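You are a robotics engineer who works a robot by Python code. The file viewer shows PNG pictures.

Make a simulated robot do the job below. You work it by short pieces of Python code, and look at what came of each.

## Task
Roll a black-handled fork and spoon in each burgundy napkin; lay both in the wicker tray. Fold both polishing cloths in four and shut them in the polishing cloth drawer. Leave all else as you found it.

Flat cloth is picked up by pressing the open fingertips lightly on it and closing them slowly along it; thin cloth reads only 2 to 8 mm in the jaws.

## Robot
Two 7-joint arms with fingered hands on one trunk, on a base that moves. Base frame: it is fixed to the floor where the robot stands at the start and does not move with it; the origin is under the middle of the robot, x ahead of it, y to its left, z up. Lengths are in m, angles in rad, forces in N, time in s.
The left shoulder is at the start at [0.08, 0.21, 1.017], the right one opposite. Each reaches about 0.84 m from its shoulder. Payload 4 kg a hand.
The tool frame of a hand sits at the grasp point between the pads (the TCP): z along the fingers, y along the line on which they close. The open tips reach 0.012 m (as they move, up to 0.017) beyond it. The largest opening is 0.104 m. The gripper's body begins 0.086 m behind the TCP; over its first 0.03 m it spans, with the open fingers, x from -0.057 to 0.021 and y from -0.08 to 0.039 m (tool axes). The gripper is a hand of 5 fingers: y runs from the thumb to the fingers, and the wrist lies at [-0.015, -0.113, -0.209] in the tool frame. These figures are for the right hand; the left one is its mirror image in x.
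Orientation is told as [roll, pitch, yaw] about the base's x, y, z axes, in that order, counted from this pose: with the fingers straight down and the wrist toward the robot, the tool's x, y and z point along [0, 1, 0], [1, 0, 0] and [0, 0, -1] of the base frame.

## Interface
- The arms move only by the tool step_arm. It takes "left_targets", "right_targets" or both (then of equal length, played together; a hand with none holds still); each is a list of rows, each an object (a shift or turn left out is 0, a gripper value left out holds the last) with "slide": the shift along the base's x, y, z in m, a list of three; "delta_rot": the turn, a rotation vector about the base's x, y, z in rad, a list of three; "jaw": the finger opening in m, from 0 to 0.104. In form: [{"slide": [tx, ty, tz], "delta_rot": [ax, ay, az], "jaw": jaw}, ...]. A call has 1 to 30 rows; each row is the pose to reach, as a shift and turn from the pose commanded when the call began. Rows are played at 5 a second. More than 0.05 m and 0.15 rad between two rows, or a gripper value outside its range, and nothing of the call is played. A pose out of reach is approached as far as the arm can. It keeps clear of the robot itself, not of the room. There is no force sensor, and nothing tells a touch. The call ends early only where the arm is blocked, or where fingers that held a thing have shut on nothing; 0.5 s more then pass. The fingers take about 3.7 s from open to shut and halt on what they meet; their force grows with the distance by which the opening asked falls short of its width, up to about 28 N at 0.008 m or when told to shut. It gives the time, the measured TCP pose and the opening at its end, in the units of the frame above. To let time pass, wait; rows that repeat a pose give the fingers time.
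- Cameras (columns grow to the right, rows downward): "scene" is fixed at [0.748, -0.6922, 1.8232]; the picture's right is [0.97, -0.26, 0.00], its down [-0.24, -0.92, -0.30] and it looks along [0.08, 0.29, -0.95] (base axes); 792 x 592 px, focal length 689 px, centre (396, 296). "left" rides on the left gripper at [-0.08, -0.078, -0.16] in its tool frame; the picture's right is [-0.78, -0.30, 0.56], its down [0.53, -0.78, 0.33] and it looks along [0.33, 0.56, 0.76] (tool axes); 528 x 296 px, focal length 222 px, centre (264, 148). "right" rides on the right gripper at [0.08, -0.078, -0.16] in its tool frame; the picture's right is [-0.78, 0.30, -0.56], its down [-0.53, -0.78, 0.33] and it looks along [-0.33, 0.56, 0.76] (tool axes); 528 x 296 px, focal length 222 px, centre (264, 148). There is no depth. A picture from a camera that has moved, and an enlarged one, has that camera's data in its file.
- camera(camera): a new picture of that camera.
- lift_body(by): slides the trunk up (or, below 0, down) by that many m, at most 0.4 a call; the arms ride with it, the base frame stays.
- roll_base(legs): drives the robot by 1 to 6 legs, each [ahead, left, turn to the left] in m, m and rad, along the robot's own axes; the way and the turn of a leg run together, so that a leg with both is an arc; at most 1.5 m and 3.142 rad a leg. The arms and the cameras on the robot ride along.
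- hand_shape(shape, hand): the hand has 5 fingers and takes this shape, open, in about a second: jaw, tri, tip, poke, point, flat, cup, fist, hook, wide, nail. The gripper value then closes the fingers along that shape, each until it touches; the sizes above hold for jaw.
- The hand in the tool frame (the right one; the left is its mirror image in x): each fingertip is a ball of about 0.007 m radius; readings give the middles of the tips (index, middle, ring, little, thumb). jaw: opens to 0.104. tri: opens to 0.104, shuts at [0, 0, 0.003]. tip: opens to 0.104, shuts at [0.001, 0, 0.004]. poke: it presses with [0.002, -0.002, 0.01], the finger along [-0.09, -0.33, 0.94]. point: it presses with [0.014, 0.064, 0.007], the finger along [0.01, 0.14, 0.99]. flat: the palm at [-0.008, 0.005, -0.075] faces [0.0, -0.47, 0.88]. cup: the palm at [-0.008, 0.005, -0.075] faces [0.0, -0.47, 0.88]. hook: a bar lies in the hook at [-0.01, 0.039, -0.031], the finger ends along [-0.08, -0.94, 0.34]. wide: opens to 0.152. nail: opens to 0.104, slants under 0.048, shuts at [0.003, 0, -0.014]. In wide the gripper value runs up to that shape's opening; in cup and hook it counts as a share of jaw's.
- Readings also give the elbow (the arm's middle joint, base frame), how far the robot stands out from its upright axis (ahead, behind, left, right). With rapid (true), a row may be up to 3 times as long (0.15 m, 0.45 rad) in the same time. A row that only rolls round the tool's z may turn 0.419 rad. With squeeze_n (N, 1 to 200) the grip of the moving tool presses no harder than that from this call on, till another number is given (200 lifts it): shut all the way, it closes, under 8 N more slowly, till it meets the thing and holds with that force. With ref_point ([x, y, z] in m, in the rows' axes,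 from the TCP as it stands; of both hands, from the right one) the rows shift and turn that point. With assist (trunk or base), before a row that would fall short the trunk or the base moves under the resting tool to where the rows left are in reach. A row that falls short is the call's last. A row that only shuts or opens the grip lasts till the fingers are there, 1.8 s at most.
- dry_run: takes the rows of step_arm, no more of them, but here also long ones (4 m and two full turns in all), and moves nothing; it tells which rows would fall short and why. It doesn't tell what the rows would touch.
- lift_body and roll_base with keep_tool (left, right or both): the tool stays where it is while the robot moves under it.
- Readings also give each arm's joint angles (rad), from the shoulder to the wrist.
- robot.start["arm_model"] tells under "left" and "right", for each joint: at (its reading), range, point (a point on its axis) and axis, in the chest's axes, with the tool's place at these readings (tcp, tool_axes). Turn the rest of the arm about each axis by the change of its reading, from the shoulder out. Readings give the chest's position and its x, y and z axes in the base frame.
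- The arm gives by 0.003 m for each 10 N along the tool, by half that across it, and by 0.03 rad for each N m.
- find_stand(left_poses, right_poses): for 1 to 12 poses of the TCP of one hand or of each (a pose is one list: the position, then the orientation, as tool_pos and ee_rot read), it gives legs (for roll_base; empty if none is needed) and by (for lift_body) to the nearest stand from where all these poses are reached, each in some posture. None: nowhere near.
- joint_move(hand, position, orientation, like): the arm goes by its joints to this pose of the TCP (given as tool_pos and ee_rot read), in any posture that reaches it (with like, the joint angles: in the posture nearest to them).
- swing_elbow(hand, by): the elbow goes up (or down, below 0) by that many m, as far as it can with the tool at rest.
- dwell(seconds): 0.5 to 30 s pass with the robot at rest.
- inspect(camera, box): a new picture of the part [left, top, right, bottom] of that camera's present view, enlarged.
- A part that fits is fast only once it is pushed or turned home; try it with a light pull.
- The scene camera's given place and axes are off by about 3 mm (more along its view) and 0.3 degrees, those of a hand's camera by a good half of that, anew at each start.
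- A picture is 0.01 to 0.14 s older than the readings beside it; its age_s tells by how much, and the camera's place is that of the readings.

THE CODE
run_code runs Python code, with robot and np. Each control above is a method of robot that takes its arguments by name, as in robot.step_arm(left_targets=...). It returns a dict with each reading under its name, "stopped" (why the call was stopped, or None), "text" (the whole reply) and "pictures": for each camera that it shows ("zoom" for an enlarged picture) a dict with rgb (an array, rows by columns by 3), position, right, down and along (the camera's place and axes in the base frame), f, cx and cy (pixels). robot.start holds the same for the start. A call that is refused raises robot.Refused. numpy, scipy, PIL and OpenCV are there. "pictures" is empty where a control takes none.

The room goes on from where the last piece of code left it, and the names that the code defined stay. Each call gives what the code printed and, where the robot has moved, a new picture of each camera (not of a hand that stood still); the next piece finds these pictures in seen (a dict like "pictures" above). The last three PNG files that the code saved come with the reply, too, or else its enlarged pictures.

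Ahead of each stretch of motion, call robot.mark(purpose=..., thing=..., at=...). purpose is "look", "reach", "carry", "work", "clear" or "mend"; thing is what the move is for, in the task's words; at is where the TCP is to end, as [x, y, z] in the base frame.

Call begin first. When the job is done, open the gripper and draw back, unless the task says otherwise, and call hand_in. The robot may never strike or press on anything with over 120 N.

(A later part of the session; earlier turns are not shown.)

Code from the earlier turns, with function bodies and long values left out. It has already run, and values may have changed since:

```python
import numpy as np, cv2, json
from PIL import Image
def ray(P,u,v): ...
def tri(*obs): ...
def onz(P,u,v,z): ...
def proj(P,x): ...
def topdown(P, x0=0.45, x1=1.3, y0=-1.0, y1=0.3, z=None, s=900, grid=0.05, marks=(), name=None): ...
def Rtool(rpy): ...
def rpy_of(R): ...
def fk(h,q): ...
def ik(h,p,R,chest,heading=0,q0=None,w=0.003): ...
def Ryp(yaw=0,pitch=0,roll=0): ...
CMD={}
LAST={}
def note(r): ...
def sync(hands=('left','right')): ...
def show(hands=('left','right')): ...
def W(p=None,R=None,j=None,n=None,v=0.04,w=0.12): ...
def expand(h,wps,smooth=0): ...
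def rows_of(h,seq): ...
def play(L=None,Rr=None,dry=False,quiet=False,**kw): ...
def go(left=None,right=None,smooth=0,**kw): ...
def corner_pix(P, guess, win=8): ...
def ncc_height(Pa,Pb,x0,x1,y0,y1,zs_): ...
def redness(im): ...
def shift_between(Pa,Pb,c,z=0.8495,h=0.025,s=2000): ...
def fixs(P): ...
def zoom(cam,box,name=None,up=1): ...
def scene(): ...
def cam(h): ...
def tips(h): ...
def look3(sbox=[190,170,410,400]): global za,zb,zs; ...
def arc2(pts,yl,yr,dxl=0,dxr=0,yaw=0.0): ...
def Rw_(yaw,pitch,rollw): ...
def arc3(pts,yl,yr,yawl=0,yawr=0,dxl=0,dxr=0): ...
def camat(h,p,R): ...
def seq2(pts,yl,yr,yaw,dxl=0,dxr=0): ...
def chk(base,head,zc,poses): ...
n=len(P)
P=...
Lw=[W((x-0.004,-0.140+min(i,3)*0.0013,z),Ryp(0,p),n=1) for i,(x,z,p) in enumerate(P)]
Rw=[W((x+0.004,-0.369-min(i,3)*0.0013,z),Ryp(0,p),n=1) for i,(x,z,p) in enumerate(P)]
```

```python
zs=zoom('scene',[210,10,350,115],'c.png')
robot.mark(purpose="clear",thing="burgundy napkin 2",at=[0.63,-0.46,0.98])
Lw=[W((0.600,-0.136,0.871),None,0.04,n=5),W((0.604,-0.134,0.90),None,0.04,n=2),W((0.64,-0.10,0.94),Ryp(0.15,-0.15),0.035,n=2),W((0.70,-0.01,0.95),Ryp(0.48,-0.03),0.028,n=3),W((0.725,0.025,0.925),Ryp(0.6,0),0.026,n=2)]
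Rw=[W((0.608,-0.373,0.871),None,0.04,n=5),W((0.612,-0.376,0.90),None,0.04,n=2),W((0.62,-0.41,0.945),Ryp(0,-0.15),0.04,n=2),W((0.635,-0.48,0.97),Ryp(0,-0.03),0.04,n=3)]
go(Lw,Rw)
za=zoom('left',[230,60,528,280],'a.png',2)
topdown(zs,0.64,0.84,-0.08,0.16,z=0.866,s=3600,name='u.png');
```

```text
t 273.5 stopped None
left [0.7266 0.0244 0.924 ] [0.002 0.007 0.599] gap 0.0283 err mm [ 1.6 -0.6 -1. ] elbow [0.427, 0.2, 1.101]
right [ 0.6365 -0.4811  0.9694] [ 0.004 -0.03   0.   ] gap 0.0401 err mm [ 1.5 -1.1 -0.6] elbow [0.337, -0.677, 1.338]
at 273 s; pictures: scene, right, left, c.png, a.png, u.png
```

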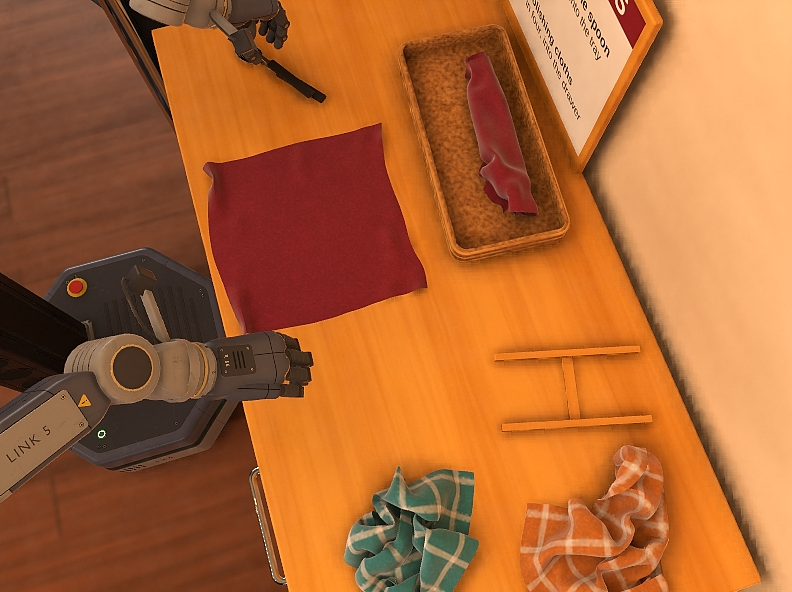

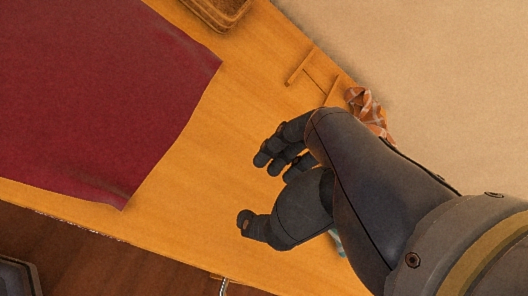

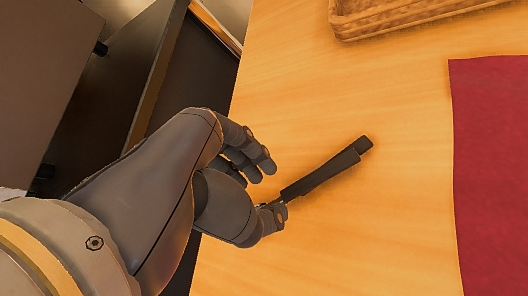

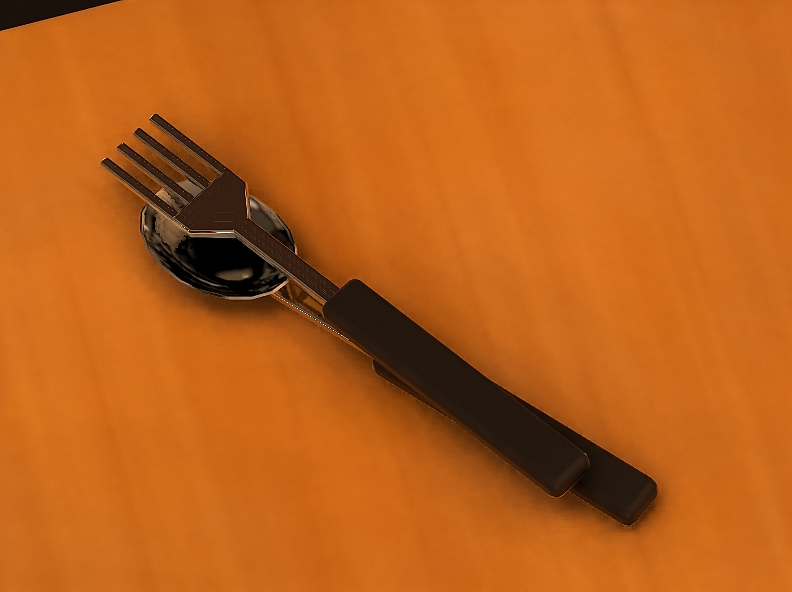

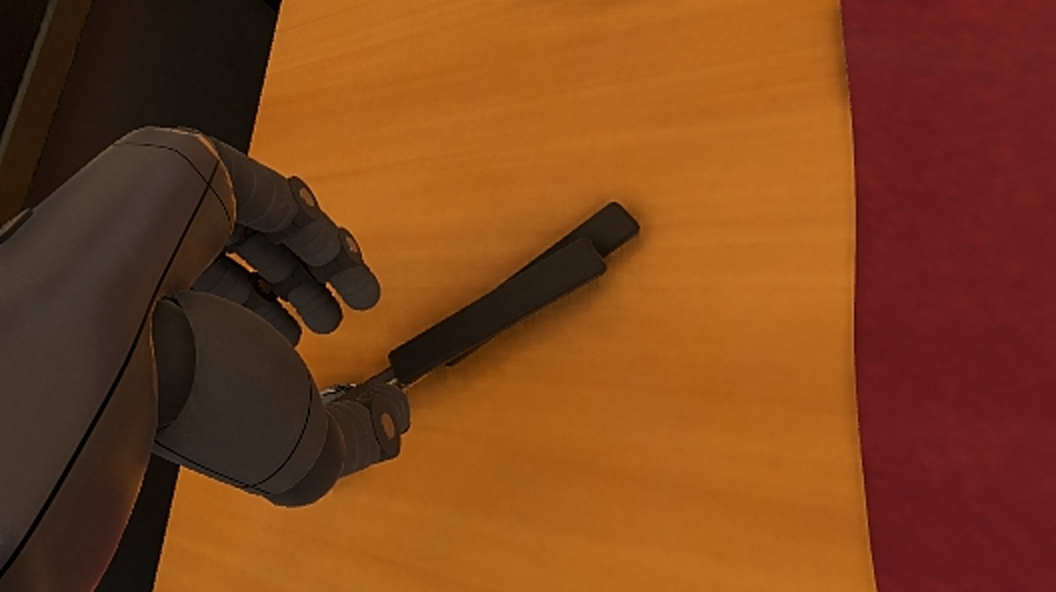

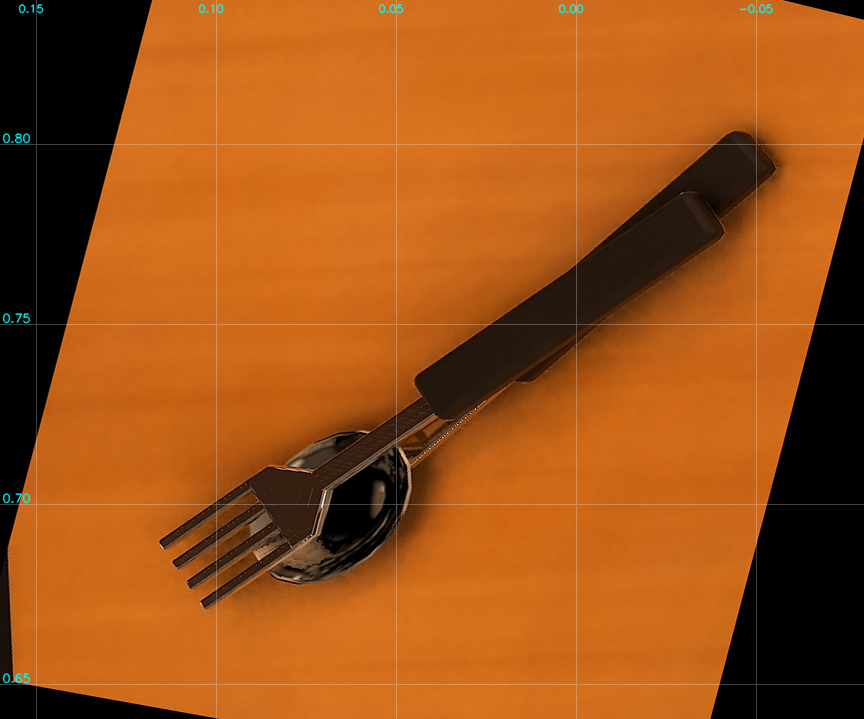

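```python
print(za['rgb'].shape)
a=lambda u,v:(za,u/2,v/2)
ff1=tri((zs,355,279),a(388,354));ff2=tri((zs,323,310),a(401,383));fe1=tri((zs,590,456),a(584,238));fe2=tri((zs,556,487),a(607,266))
se1=tri((zs,657,484),a(614,200));se2=tri((zs,629,520),a(640,228))
for n,v in dict(ff1=ff1,ff2=ff2,fe1=fe1,fe2=fe2,se1=se1,se2=se2).items(): print(n,v)
Lc=cam('left')
topdown(za,0.68,0.84,-0.08,0.10,z=0.867,s=4000,name='u.png');
S=scene();topdown(S,0.54,0.94,-0.45,-0.05,z=0.852,s=2000,name='t.png');
```

```text
(296, 528, 3)
ff1 (array([0.7345, 0.0626, 0.8429]), [0.0, 0.0])
ff2 (array([0.7228, 0.0522, 0.8454]), [0.0005, 0.0005])
fe1 (array([ 0.7876, -0.0231,  0.8548]), [0.0005, 0.0005])
fe2 (array([ 0.7756, -0.0329,  0.8581]), [0.0007, 0.0007])
se1 (array([ 0.8051, -0.032 ,  0.8481]), [0.0002, 0.0002])
se2 (array([ 0.7942, -0.0414,  0.8471]), [0.0004, 0.0004])
at 273 s; pictures: u.png, t.png
```

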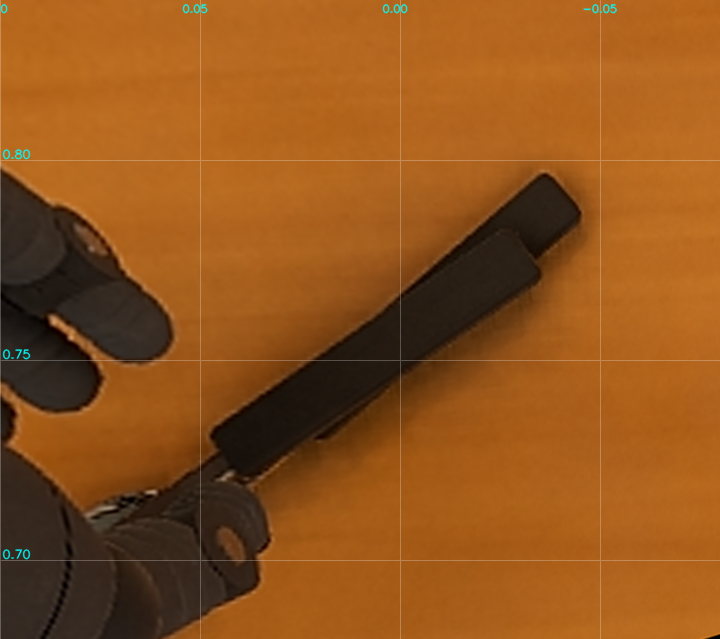

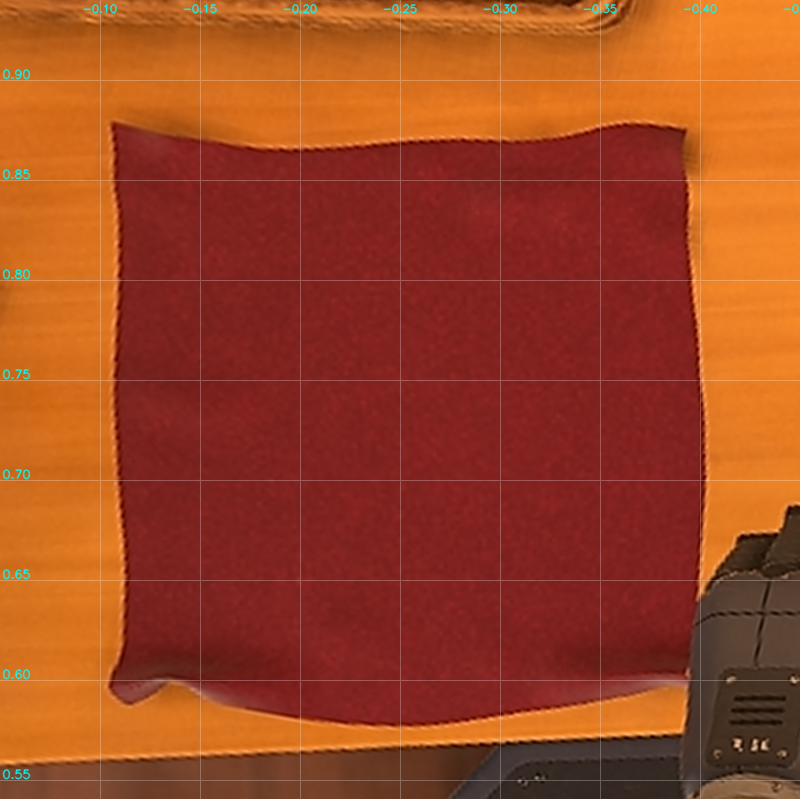

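```python
robot.mark(purpose="reach",thing="black-handled fork",at=[0.737,0.027,0.868])
go([W((0.7355,0.0275,0.89),Ryp(0.6,0),0.028,n=2),W((0.7355,0.0275,0.868),n=2),W(j=0.0,n=1),W(n=3)],None,squeeze_n=7)
za=zoom('left',[230,100,430,260],'a.png',2)
```

```text
t 276.5 stopped None
left [0.7363 0.0267 0.8679] [0.002 0.003 0.597] gap 0.0124 err mm [ 0.8 -0.8 -0.1] elbow [0.422, 0.19, 1.091]
at 277 s; pictures: scene, left, a.png
```

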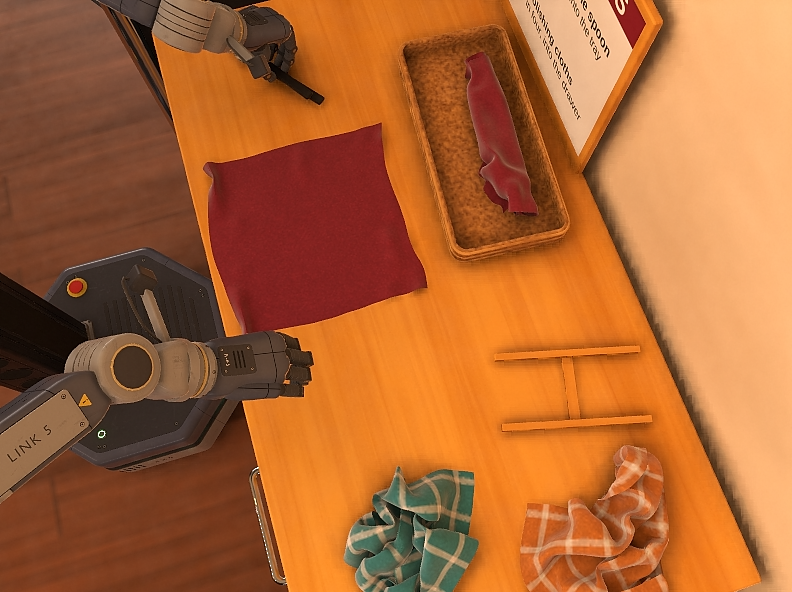

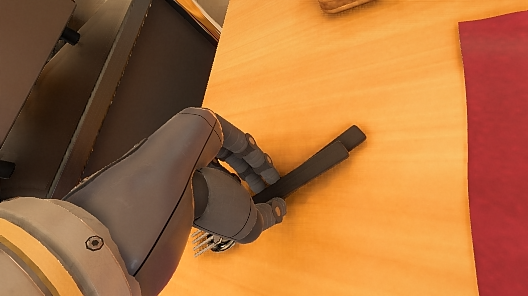

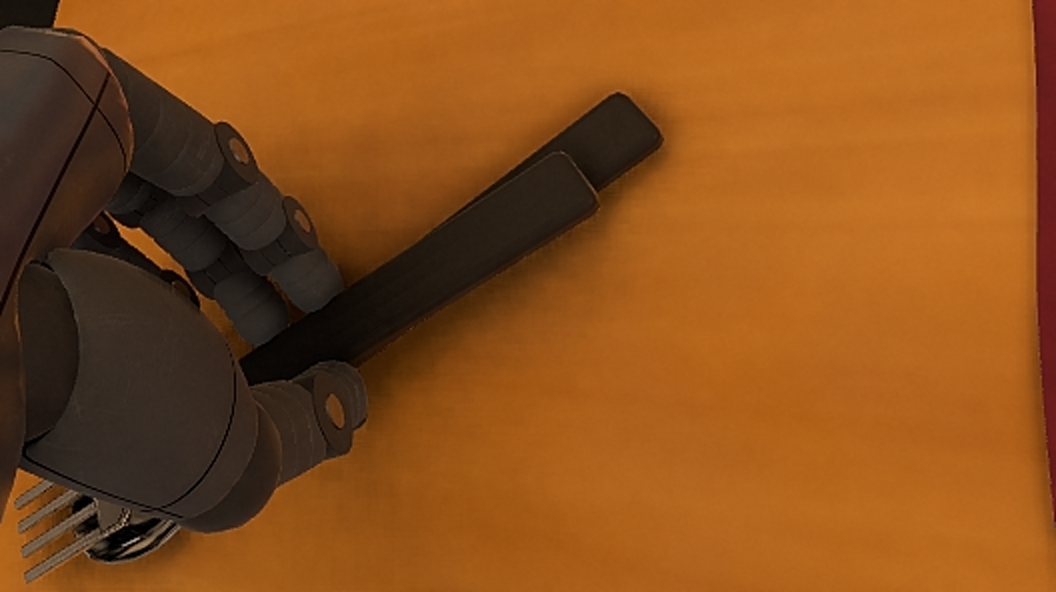

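```python
robot.mark(purpose="carry",thing="black-handled fork onto napkin 2",at=[0.668,-0.268,0.865])
go([W((0.7355,0.0275,0.885),n=2),W((0.73,0.0,0.915),Ryp(0.54,0),n=1),W((0.675,-0.235,0.912),Ryp(0.03,0),n=6),W((0.667,-0.267,0.885),Ryp(0.0,0),n=2)],None,smooth=1)
Lc=cam('left');za=zoom('left',[180,60,460,280],'a.png',2)
topdown(Lc,0.56,0.76,-0.42,-0.12,z=0.884,s=3000,name='u.png');
zs=zoom('scene',[190,130,400,350],'c.png')
```

```text
t 279.3 stopped None
left [ 0.6687 -0.2681  0.8843] [0.002 0.002 0.   ] gap 0.0106 err mm [ 1.7 -1.1 -0.7] elbow [0.509, 0.045, 1.109]
at 279 s; pictures: scene, left, a.png, u.png, c.png
```

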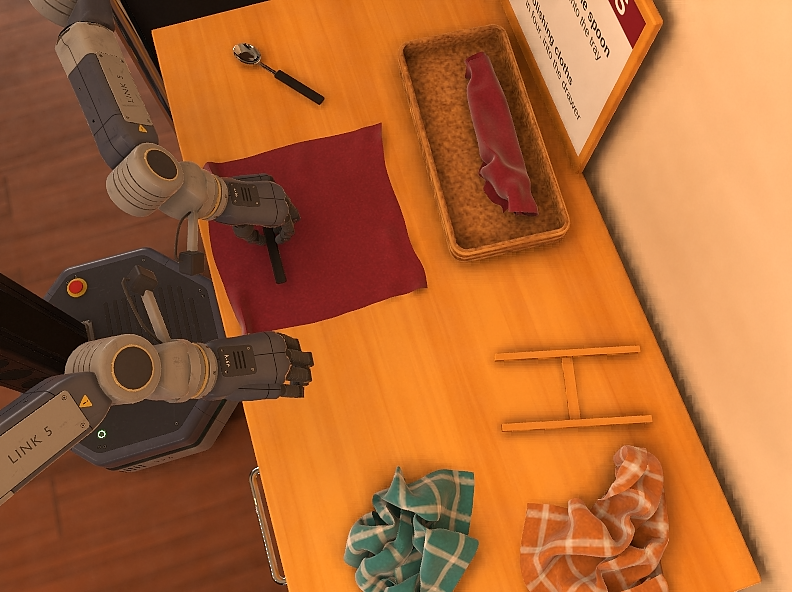

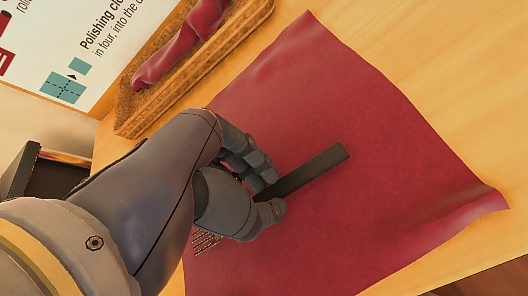

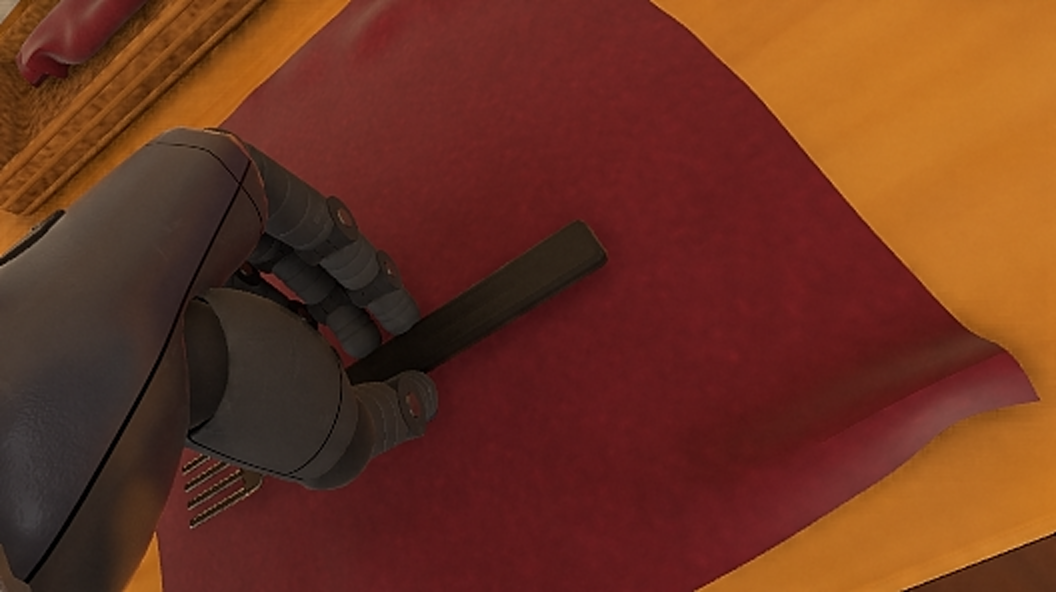

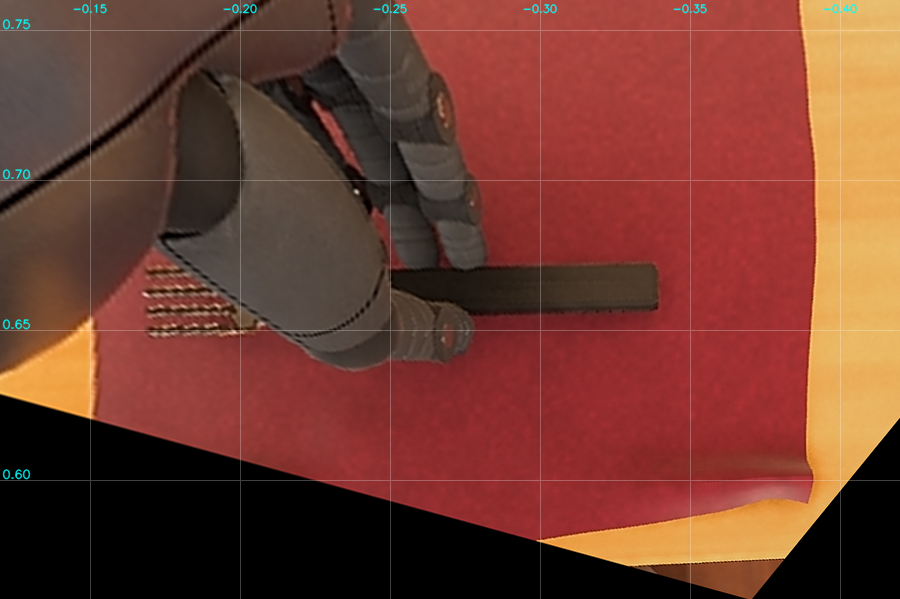

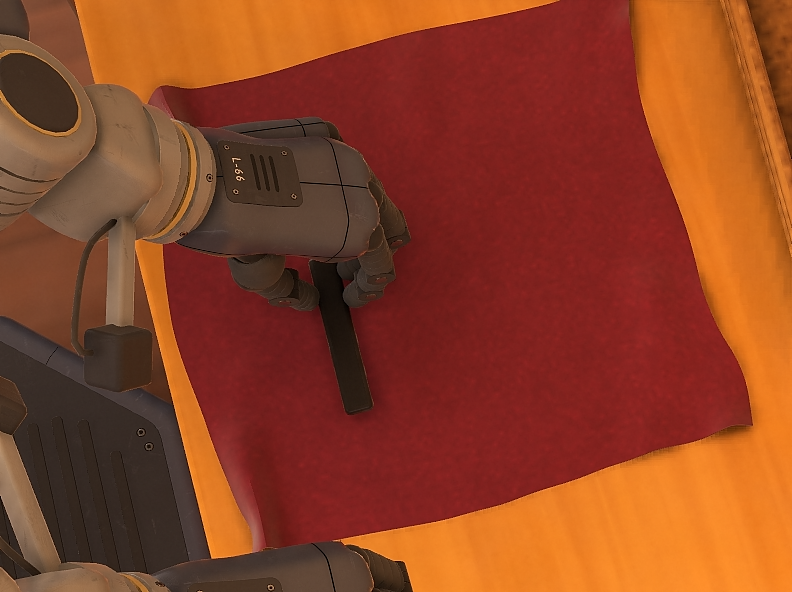

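```python
zs=zoom('scene',[215,25,345,122],'c.png')
topdown(zs,0.64,0.84,-0.08,0.16,z=0.858,s=3600,name='u.png');
go([W((0.667,-0.267,0.870),n=1),W((0.667,-0.267,0.865),n=1),W(j=0.028,n=3)],None)
robot.mark(purpose="reach",thing="black-handled spoon",at=[0.752,0.008,0.863])
go([W((0.667,-0.267,0.895),n=1),W((0.675,-0.235,0.92),Ryp(0.08,0),n=1),W((0.745,-0.015,0.925),Ryp(0.66,0),n=6),W((0.75,0.007,0.895),Ryp(0.71,0),0.028,n=2)],None,smooth=1)
za=zoom('left',[200,100,440,280],None,2)
topdown(za,0.66,0.84,-0.08,0.12,z=0.8585,s=4000,name='t.png');
```

```text
t 281.2 stopped None
left [ 0.6681 -0.2676  0.8647] [0.002 0.002 0.   ] gap 0.027 err mm [ 1.1 -0.6 -0.3] elbow [0.503, 0.044, 1.103]
t 283.7 stopped None
left [0.7514 0.0061 0.8948] [0.005 0.002 0.709] gap 0.0274 err mm [ 1.4 -0.9 -0.2] elbow [0.452, 0.167, 1.097]
at 284 s; pictures: scene, left, c.png, u.png, t.png
```

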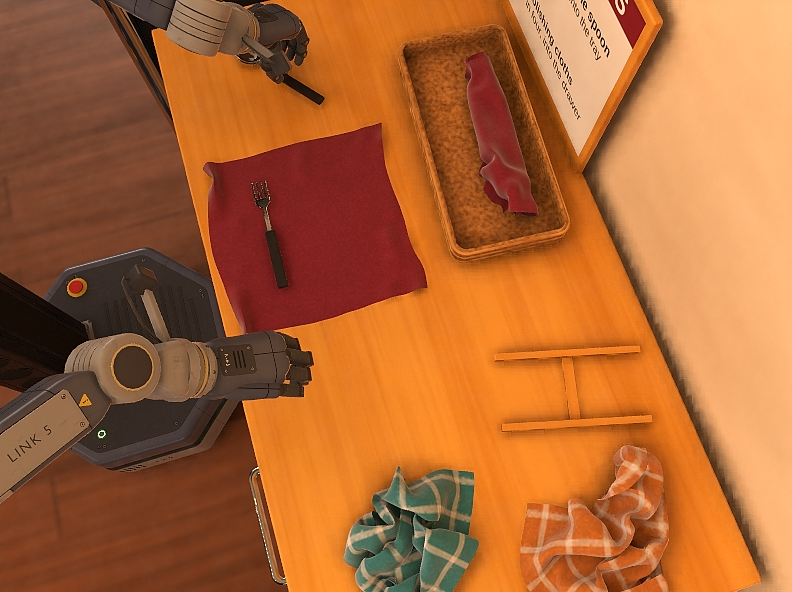

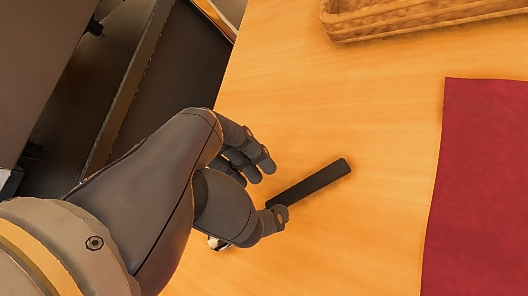

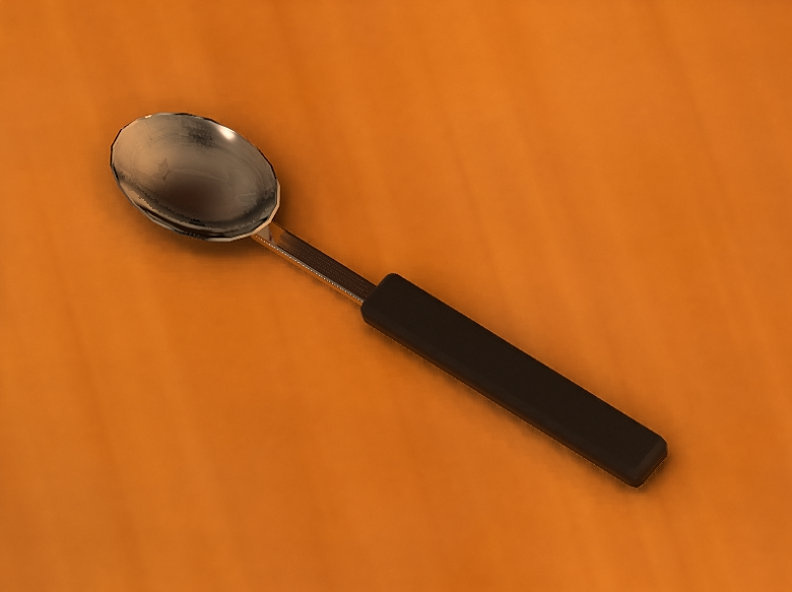

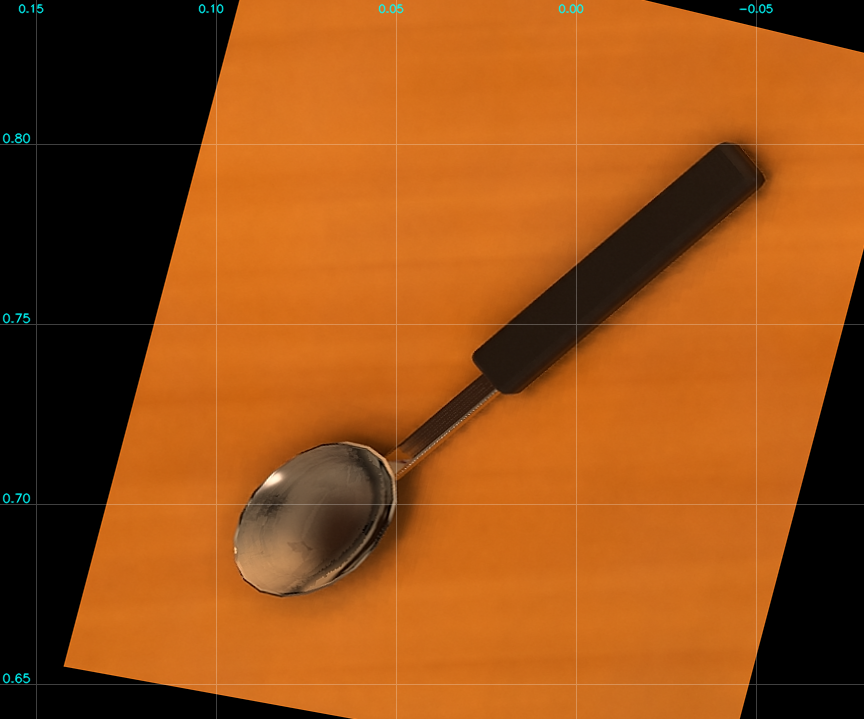

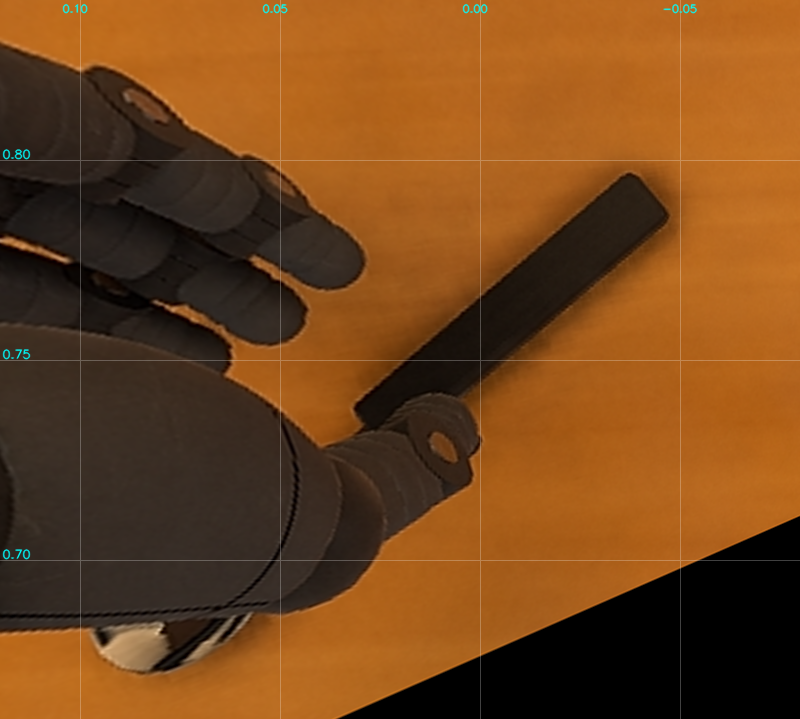

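```python
zs=zoom('scene',[215,170,335,300],None)
topdown(zs,0.60,0.74,-0.38,-0.13,z=0.861,s=3600,name='t.png');
go([W((0.7435,0.013,0.875),n=1),W((0.7435,0.013,0.8632),n=2),W(j=0.0,n=1),W(n=3)],None,squeeze_n=7)
if LAST['left_finger_gap']>0.008:
    robot.mark(purpose="carry",thing="black-handled spoon onto napkin 2",at=[0.667,-0.268,0.874])
    go([W((0.7435,0.013,0.882),n=2),W((0.737,-0.015,0.915),Ryp(0.63,0),n=1),W((0.674,-0.238,0.918),Ryp(0.04,0),n=6),W((0.667,-0.267,0.892),Ryp(0.0,0),n=2)],None,smooth=1)
za=zoom('left',[180,60,460,280],'a.png',2)
topdown(za,0.60,0.74,-0.38,-0.13,z=0.8875,s=3600,name='u.png');
```

```text
t 286.3 stopped None
left [0.7451 0.0125 0.8632] [0.005 0.002 0.709] gap 0.0112 err mm [ 1.6 -0.5  0. ] elbow [0.438, 0.165, 1.086]
STOPPED time: 287.7
left_tool_pos: [0.7184, -0.0885, 0.9154]
left_ee_rot: [0.009, -0.002, 0.443]
left_finger_gap: 0.0
left_shape: jaw
left_fingertips: [[-0.0062, 0.0045, 0.0043], [0.0113, 0.0041, 0.0033], [0.027, 0.0035, 0.0007], [0.0431, 0.0064, -0.0118], [0.0002, -0.0054, 0.0022]]
left_joint angles: [0.386, 0.766, -1.477, 1.531, 0.117, -1.562, 1.487]
left_elbow: [0.472, 0.143, 1.1]
right_tool_pos: [0.6366, -0.4814, 0.9689]
right_ee_rot: [0.005, -0.03, 0.0]
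right_finger_gap: 0.0401
right_shape: jaw
right_fingertips: [[0.0058, 0.0269, 0.0037], [-0.0112, 0.0266, 0.0041], [-0.0292, 0.0268, -0.0009], [-0.0428, 0.0292, -0.0127], [-0.0003, -0.0276, 0.002]]
right_joint angles: [1.447, 1.597, -2.232, 2.049, 0.431, -0.6, 1.332]
right_elbow: [0.338, -0.677, 1.338]
left joints allow a turn about the tool's z of: [3.84, -2.094]
trunk travel left (down, up): [-0.692, 0.148]
robot x, y, heading: [0.2238, -0.1726, 0.039]
stands out: [0.54, 0.27, 0.37, 0.58]
chest position: [0.2214, -0.1741, 1.3174]
chest axes: [[0.9994, 0.0351, -0.0021], [-0.0351, 0.9994, 0.0016], [0.0022, -0.0016, 1.0]]
stopped in row 6 (left hand): the held thing left the tool; the commanded pose is now the measured one
at 288 s; pictures: scene, left, t.png, a.png, u.png
```

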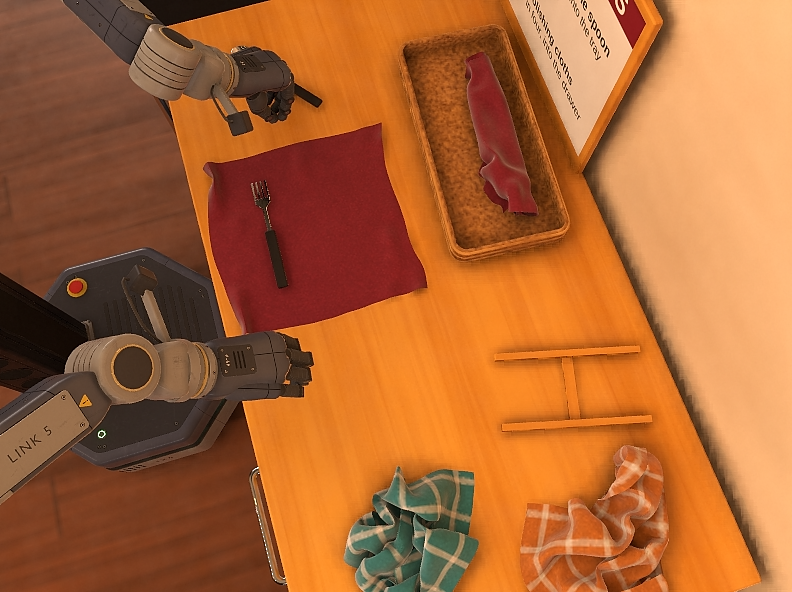

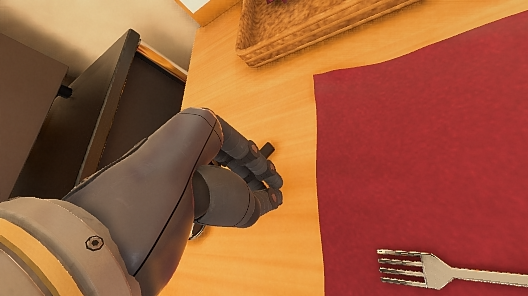

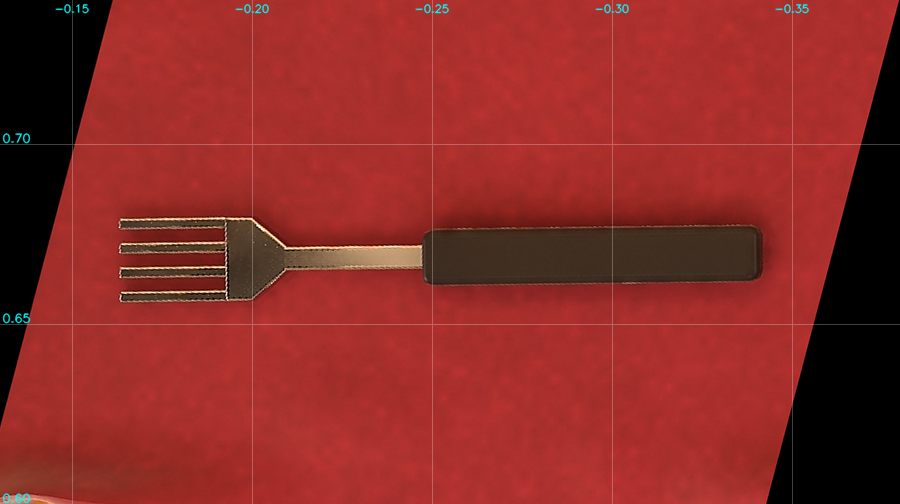

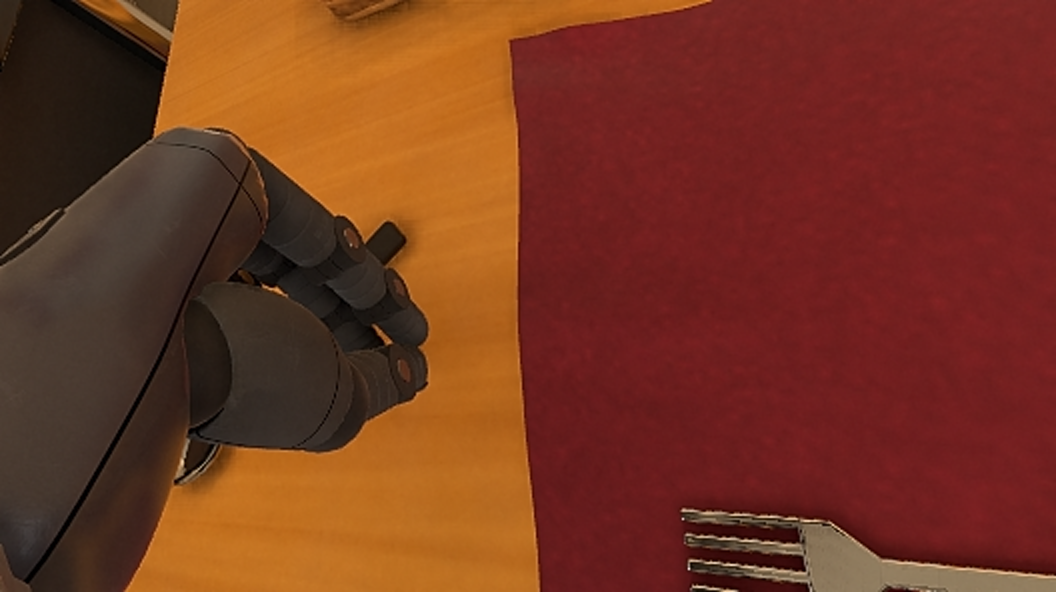

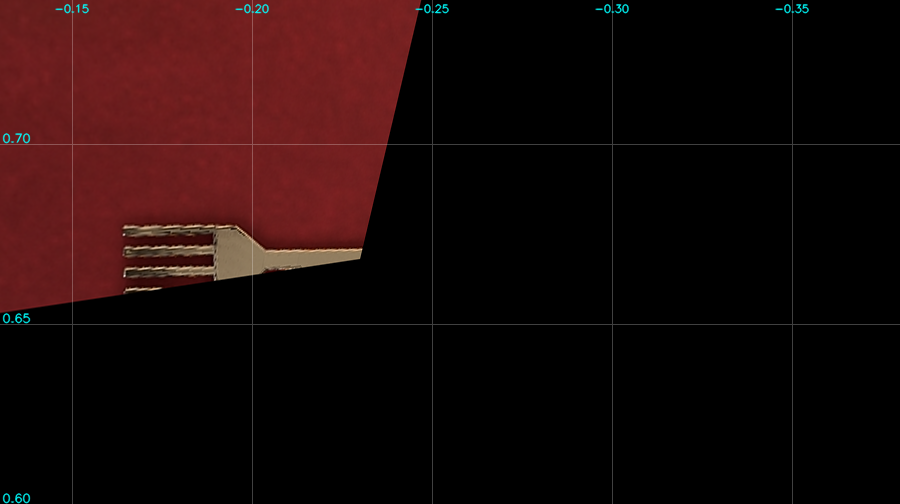

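```python
robot.mark(purpose="mend",thing="black-handled spoon",at=[0.744,0.01,0.86])
CMD['left']['j']=0.0
go([W((0.738,-0.005,0.912),Ryp(0.66,0),0.028,n=3),W((0.742,0.008,0.895),Ryp(0.70,0),0.028,n=1)],None,smooth=1)
za=zoom('left',[200,100,440,280],None,2)
topdown(za,0.66,0.84,-0.08,0.12,z=0.8585,s=4000,name='t.png');
```

```text
t 289.0 stopped None
left [0.7414 0.0091 0.8946] [0.    0.003 0.696] gap 0.0256 err mm [-0.6  1.1 -0.4] elbow [0.442, 0.173, 1.094]
at 289 s; pictures: scene, left, t.png
```

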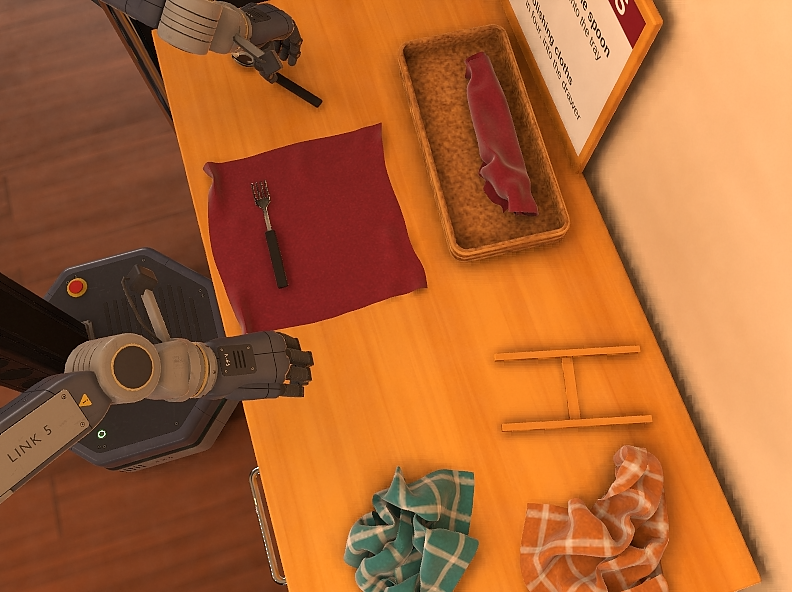

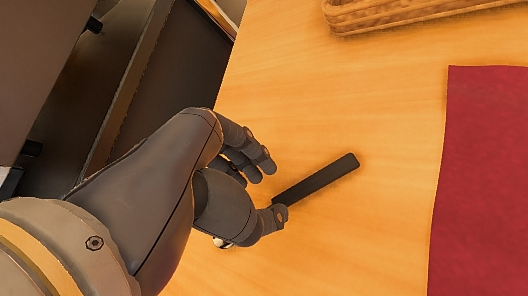

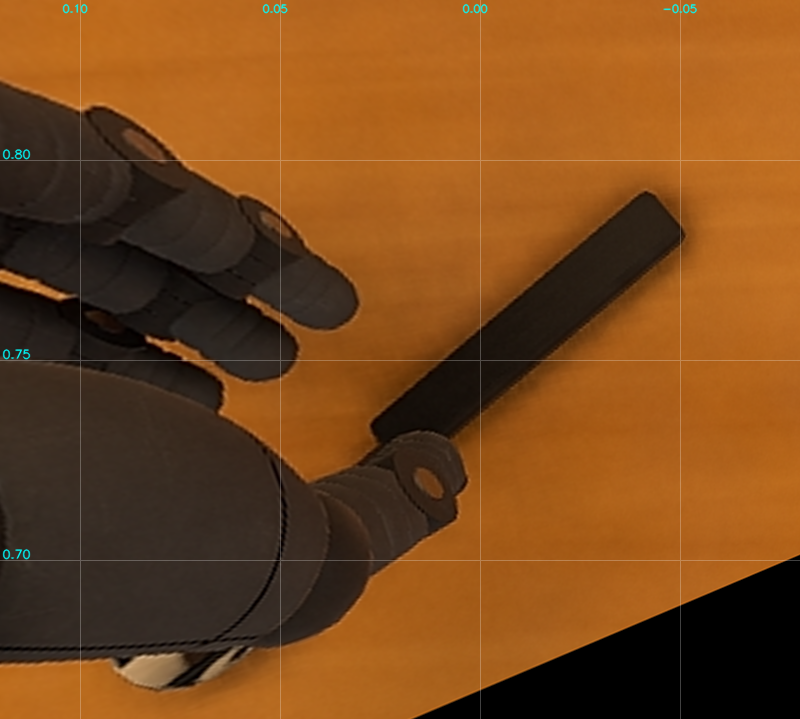

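```python
go([W((0.7415,0.008,0.872),n=1),W((0.7415,0.008,0.859),n=2),W(j=0.0,n=1),W(n=3)],None,squeeze_n=6)
print(tips('left'))
go([W((0.7415,0.008,0.883),n=3)],None)
za=zoom('left',[180,100,420,280],'a.png',2)
```

```text
t 291.7 stopped None
left [0.7412 0.0077 0.8621] [-0.004  0.003  0.695] gap 0.0104 err mm [-0.3 -0.3  3.1] elbow [0.435, 0.165, 1.086]
[[ 0.754   0.0105  0.8578]
 [ 0.7426  0.0228  0.8581]
 [ 0.728   0.0332  0.8615]
 [ 0.7211  0.0458  0.8739]
 [ 0.7293 -0.0029  0.8593]]
t 292.9 stopped None
left [0.7414 0.0087 0.8831] [0.    0.003 0.696] gap 0.0101 err mm [-0.1  0.7  0.1] elbow [0.44, 0.17, 1.091]
at 293 s; pictures: scene, left, a.png
```

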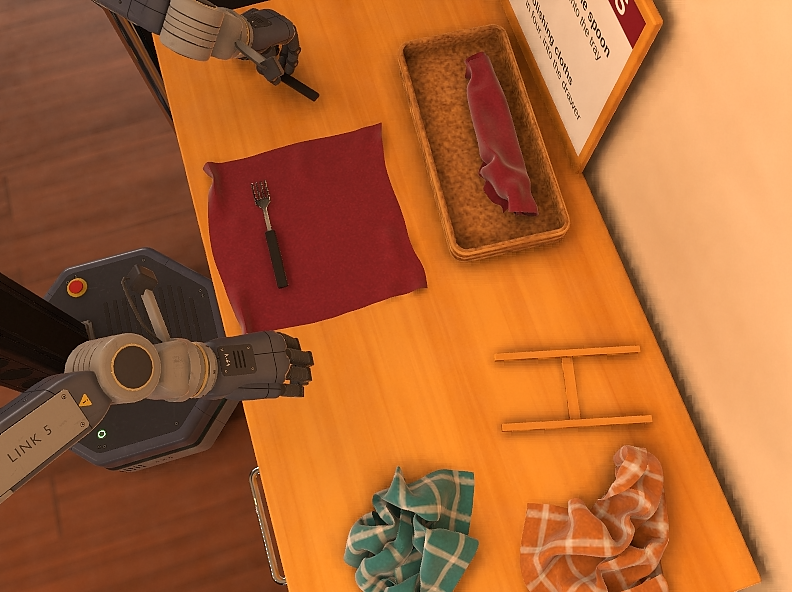

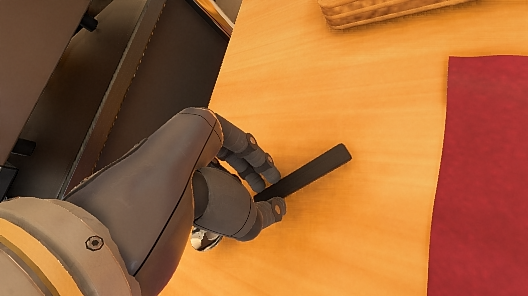

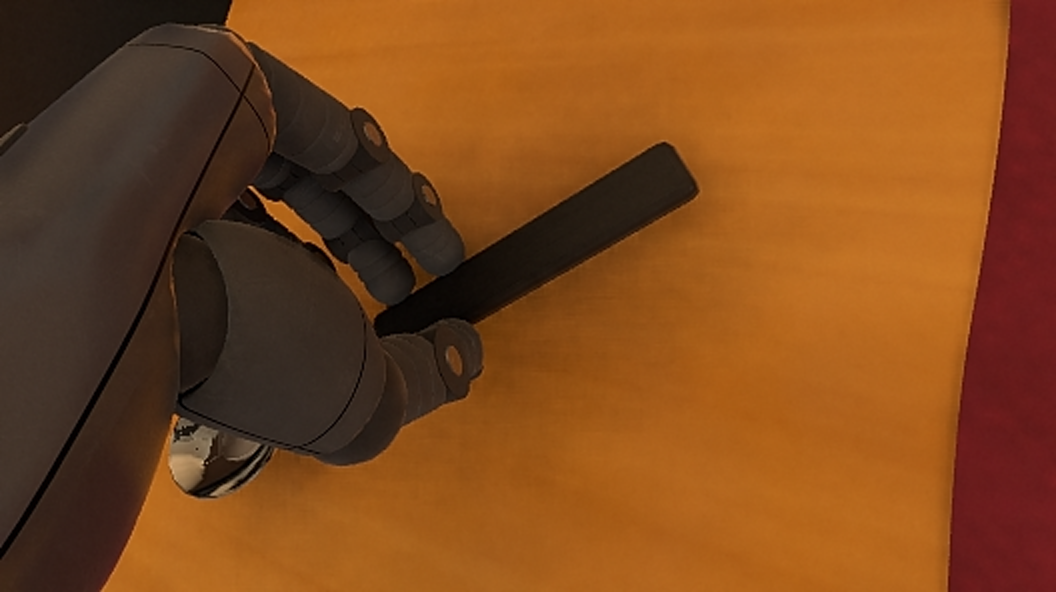

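```python
robot.mark(purpose="carry",thing="black-handled spoon onto napkin 2",at=[0.667,-0.268,0.874])
go([W((0.736,-0.018,0.896),Ryp(0.62,0),n=1),W((0.673,-0.24,0.898),Ryp(0.04,0),n=6),W((0.667,-0.267,0.887),Ryp(0.0,0),n=2),W((0.667,-0.267,0.874),n=2)],None,smooth=1)
za=zoom('left',[170,100,410,280],'a.png',2)
zs=zoom('scene',[215,170,335,300],'c.png')
```

```text
t 295.4 stopped None
left [ 0.6669 -0.2669  0.8743] [-0.003  0.    -0.002] gap 0.0104 err mm [-0.1  0.1  0.3] elbow [0.504, 0.047, 1.104]
at 295 s; pictures: scene, left, a.png, c.png
```

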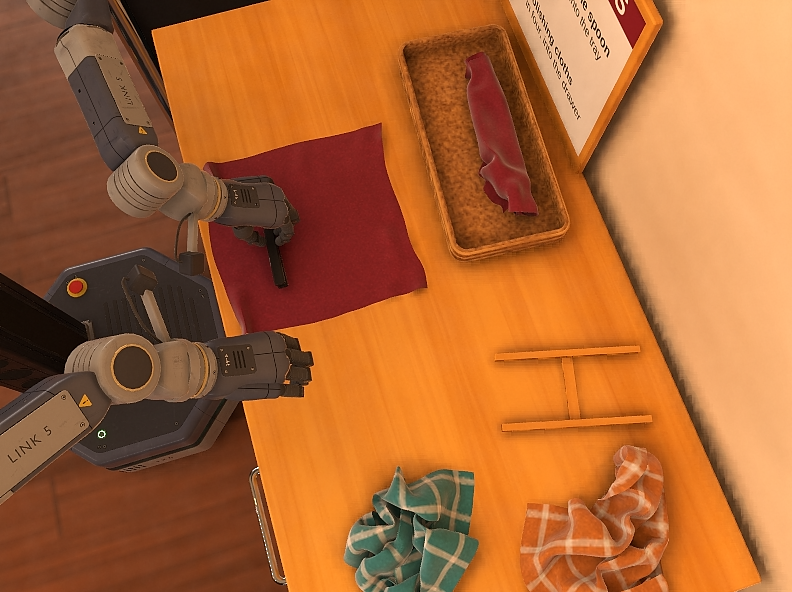

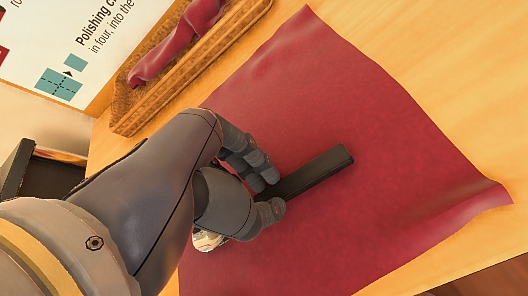

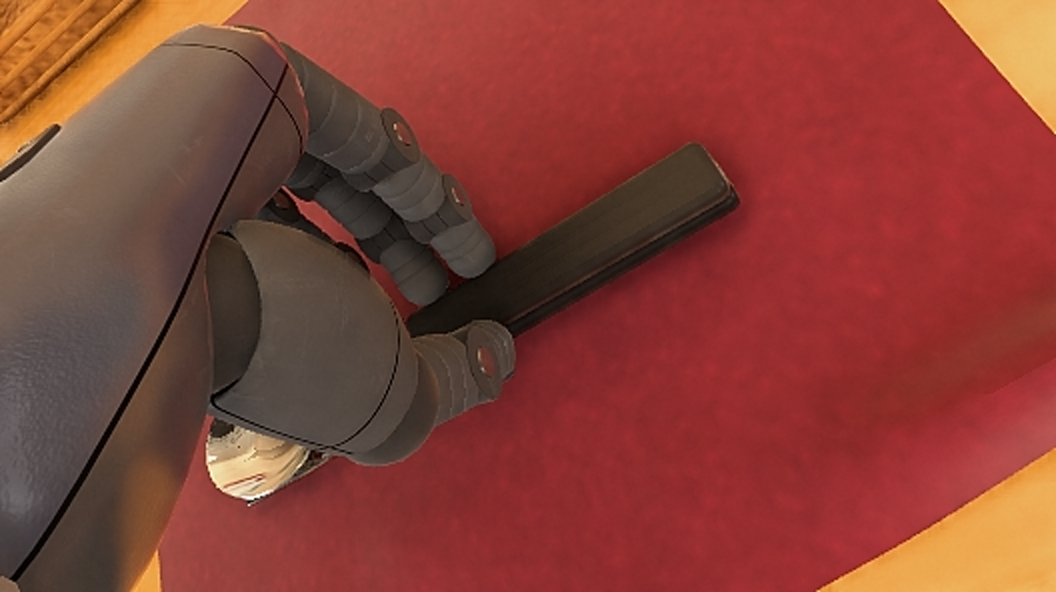

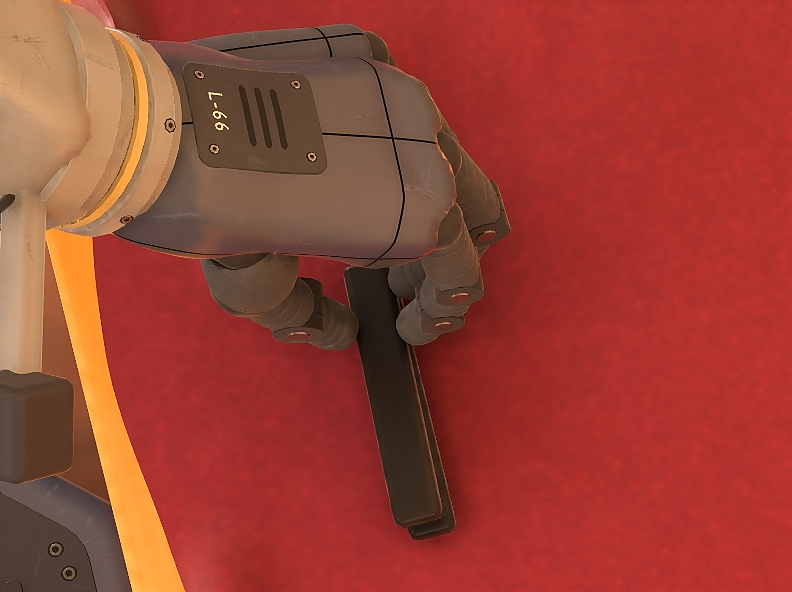

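```python
go([W((0.6698,-0.267,0.8728),n=1),W(j=0.03,n=3)],None,quiet=True)
robot.mark(purpose="reach",thing="burgundy napkin 2, near edge",at=[0.61,-0.368,0.86])
Lw=[W((0.6698,-0.267,0.90),n=1),W((0.655,-0.235,0.92),None,0.034,n=1),W((0.618,-0.155,0.915),Ryp(0,-0.025),0.04,n=3),W((0.609,-0.139,0.89),None,0.04,n=2)]
Rw=[W(n=2),W((0.615,-0.39,0.92),Ryp(0,-0.025),0.04,n=3),W((0.610,-0.368,0.89),None,0.04,n=2)]
go(Lw,Rw,smooth=1)
Lc=cam('left');Rc=cam('right')
i1=topdown(Lc,0.55,0.72,-0.27,-0.07,z=0.855,s=3000);i2=topdown(Rc,0.55,0.72,-0.44,-0.24,z=0.855,s=3000)
Image.fromarray(np.hstack([i1,i2])).save('t.png')
za=zoom('left',[230,100,430,260],'a.png',2);zb=zoom('right',[98,100,298,260],'b.png',2)
print(tips('left'),tips('right'))
```

```text
t 299.0 stopped None
left [ 0.6083 -0.1386  0.8901] [-0.005 -0.023  0.   ] gap 0.0391 err mm [-0.7  0.4  0.1] elbow [0.436, 0.174, 1.09]
right [ 0.611  -0.3683  0.8891] [ 0.003 -0.03  -0.002] gap 0.0401 err mm [ 1.  -0.3 -0.9] elbow [0.379, -0.644, 1.196]
[[ 0.6347 -0.1449  0.8863]
 [ 0.635  -0.1276  0.8867]
 [ 0.6365 -0.1111  0.8905]
 [ 0.6382 -0.0959  0.9028]
 [ 0.5803 -0.139   0.8863]] [[ 0.638  -0.3625  0.8862]
 [ 0.6377 -0.3795  0.8858]
 [ 0.6377 -0.3976  0.8907]
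 [ 0.6397 -0.4112  0.9025]
 [ 0.5835 -0.3685  0.8863]]
at 299 s; pictures: scene, right, left, t.png, a.png, b.png
```

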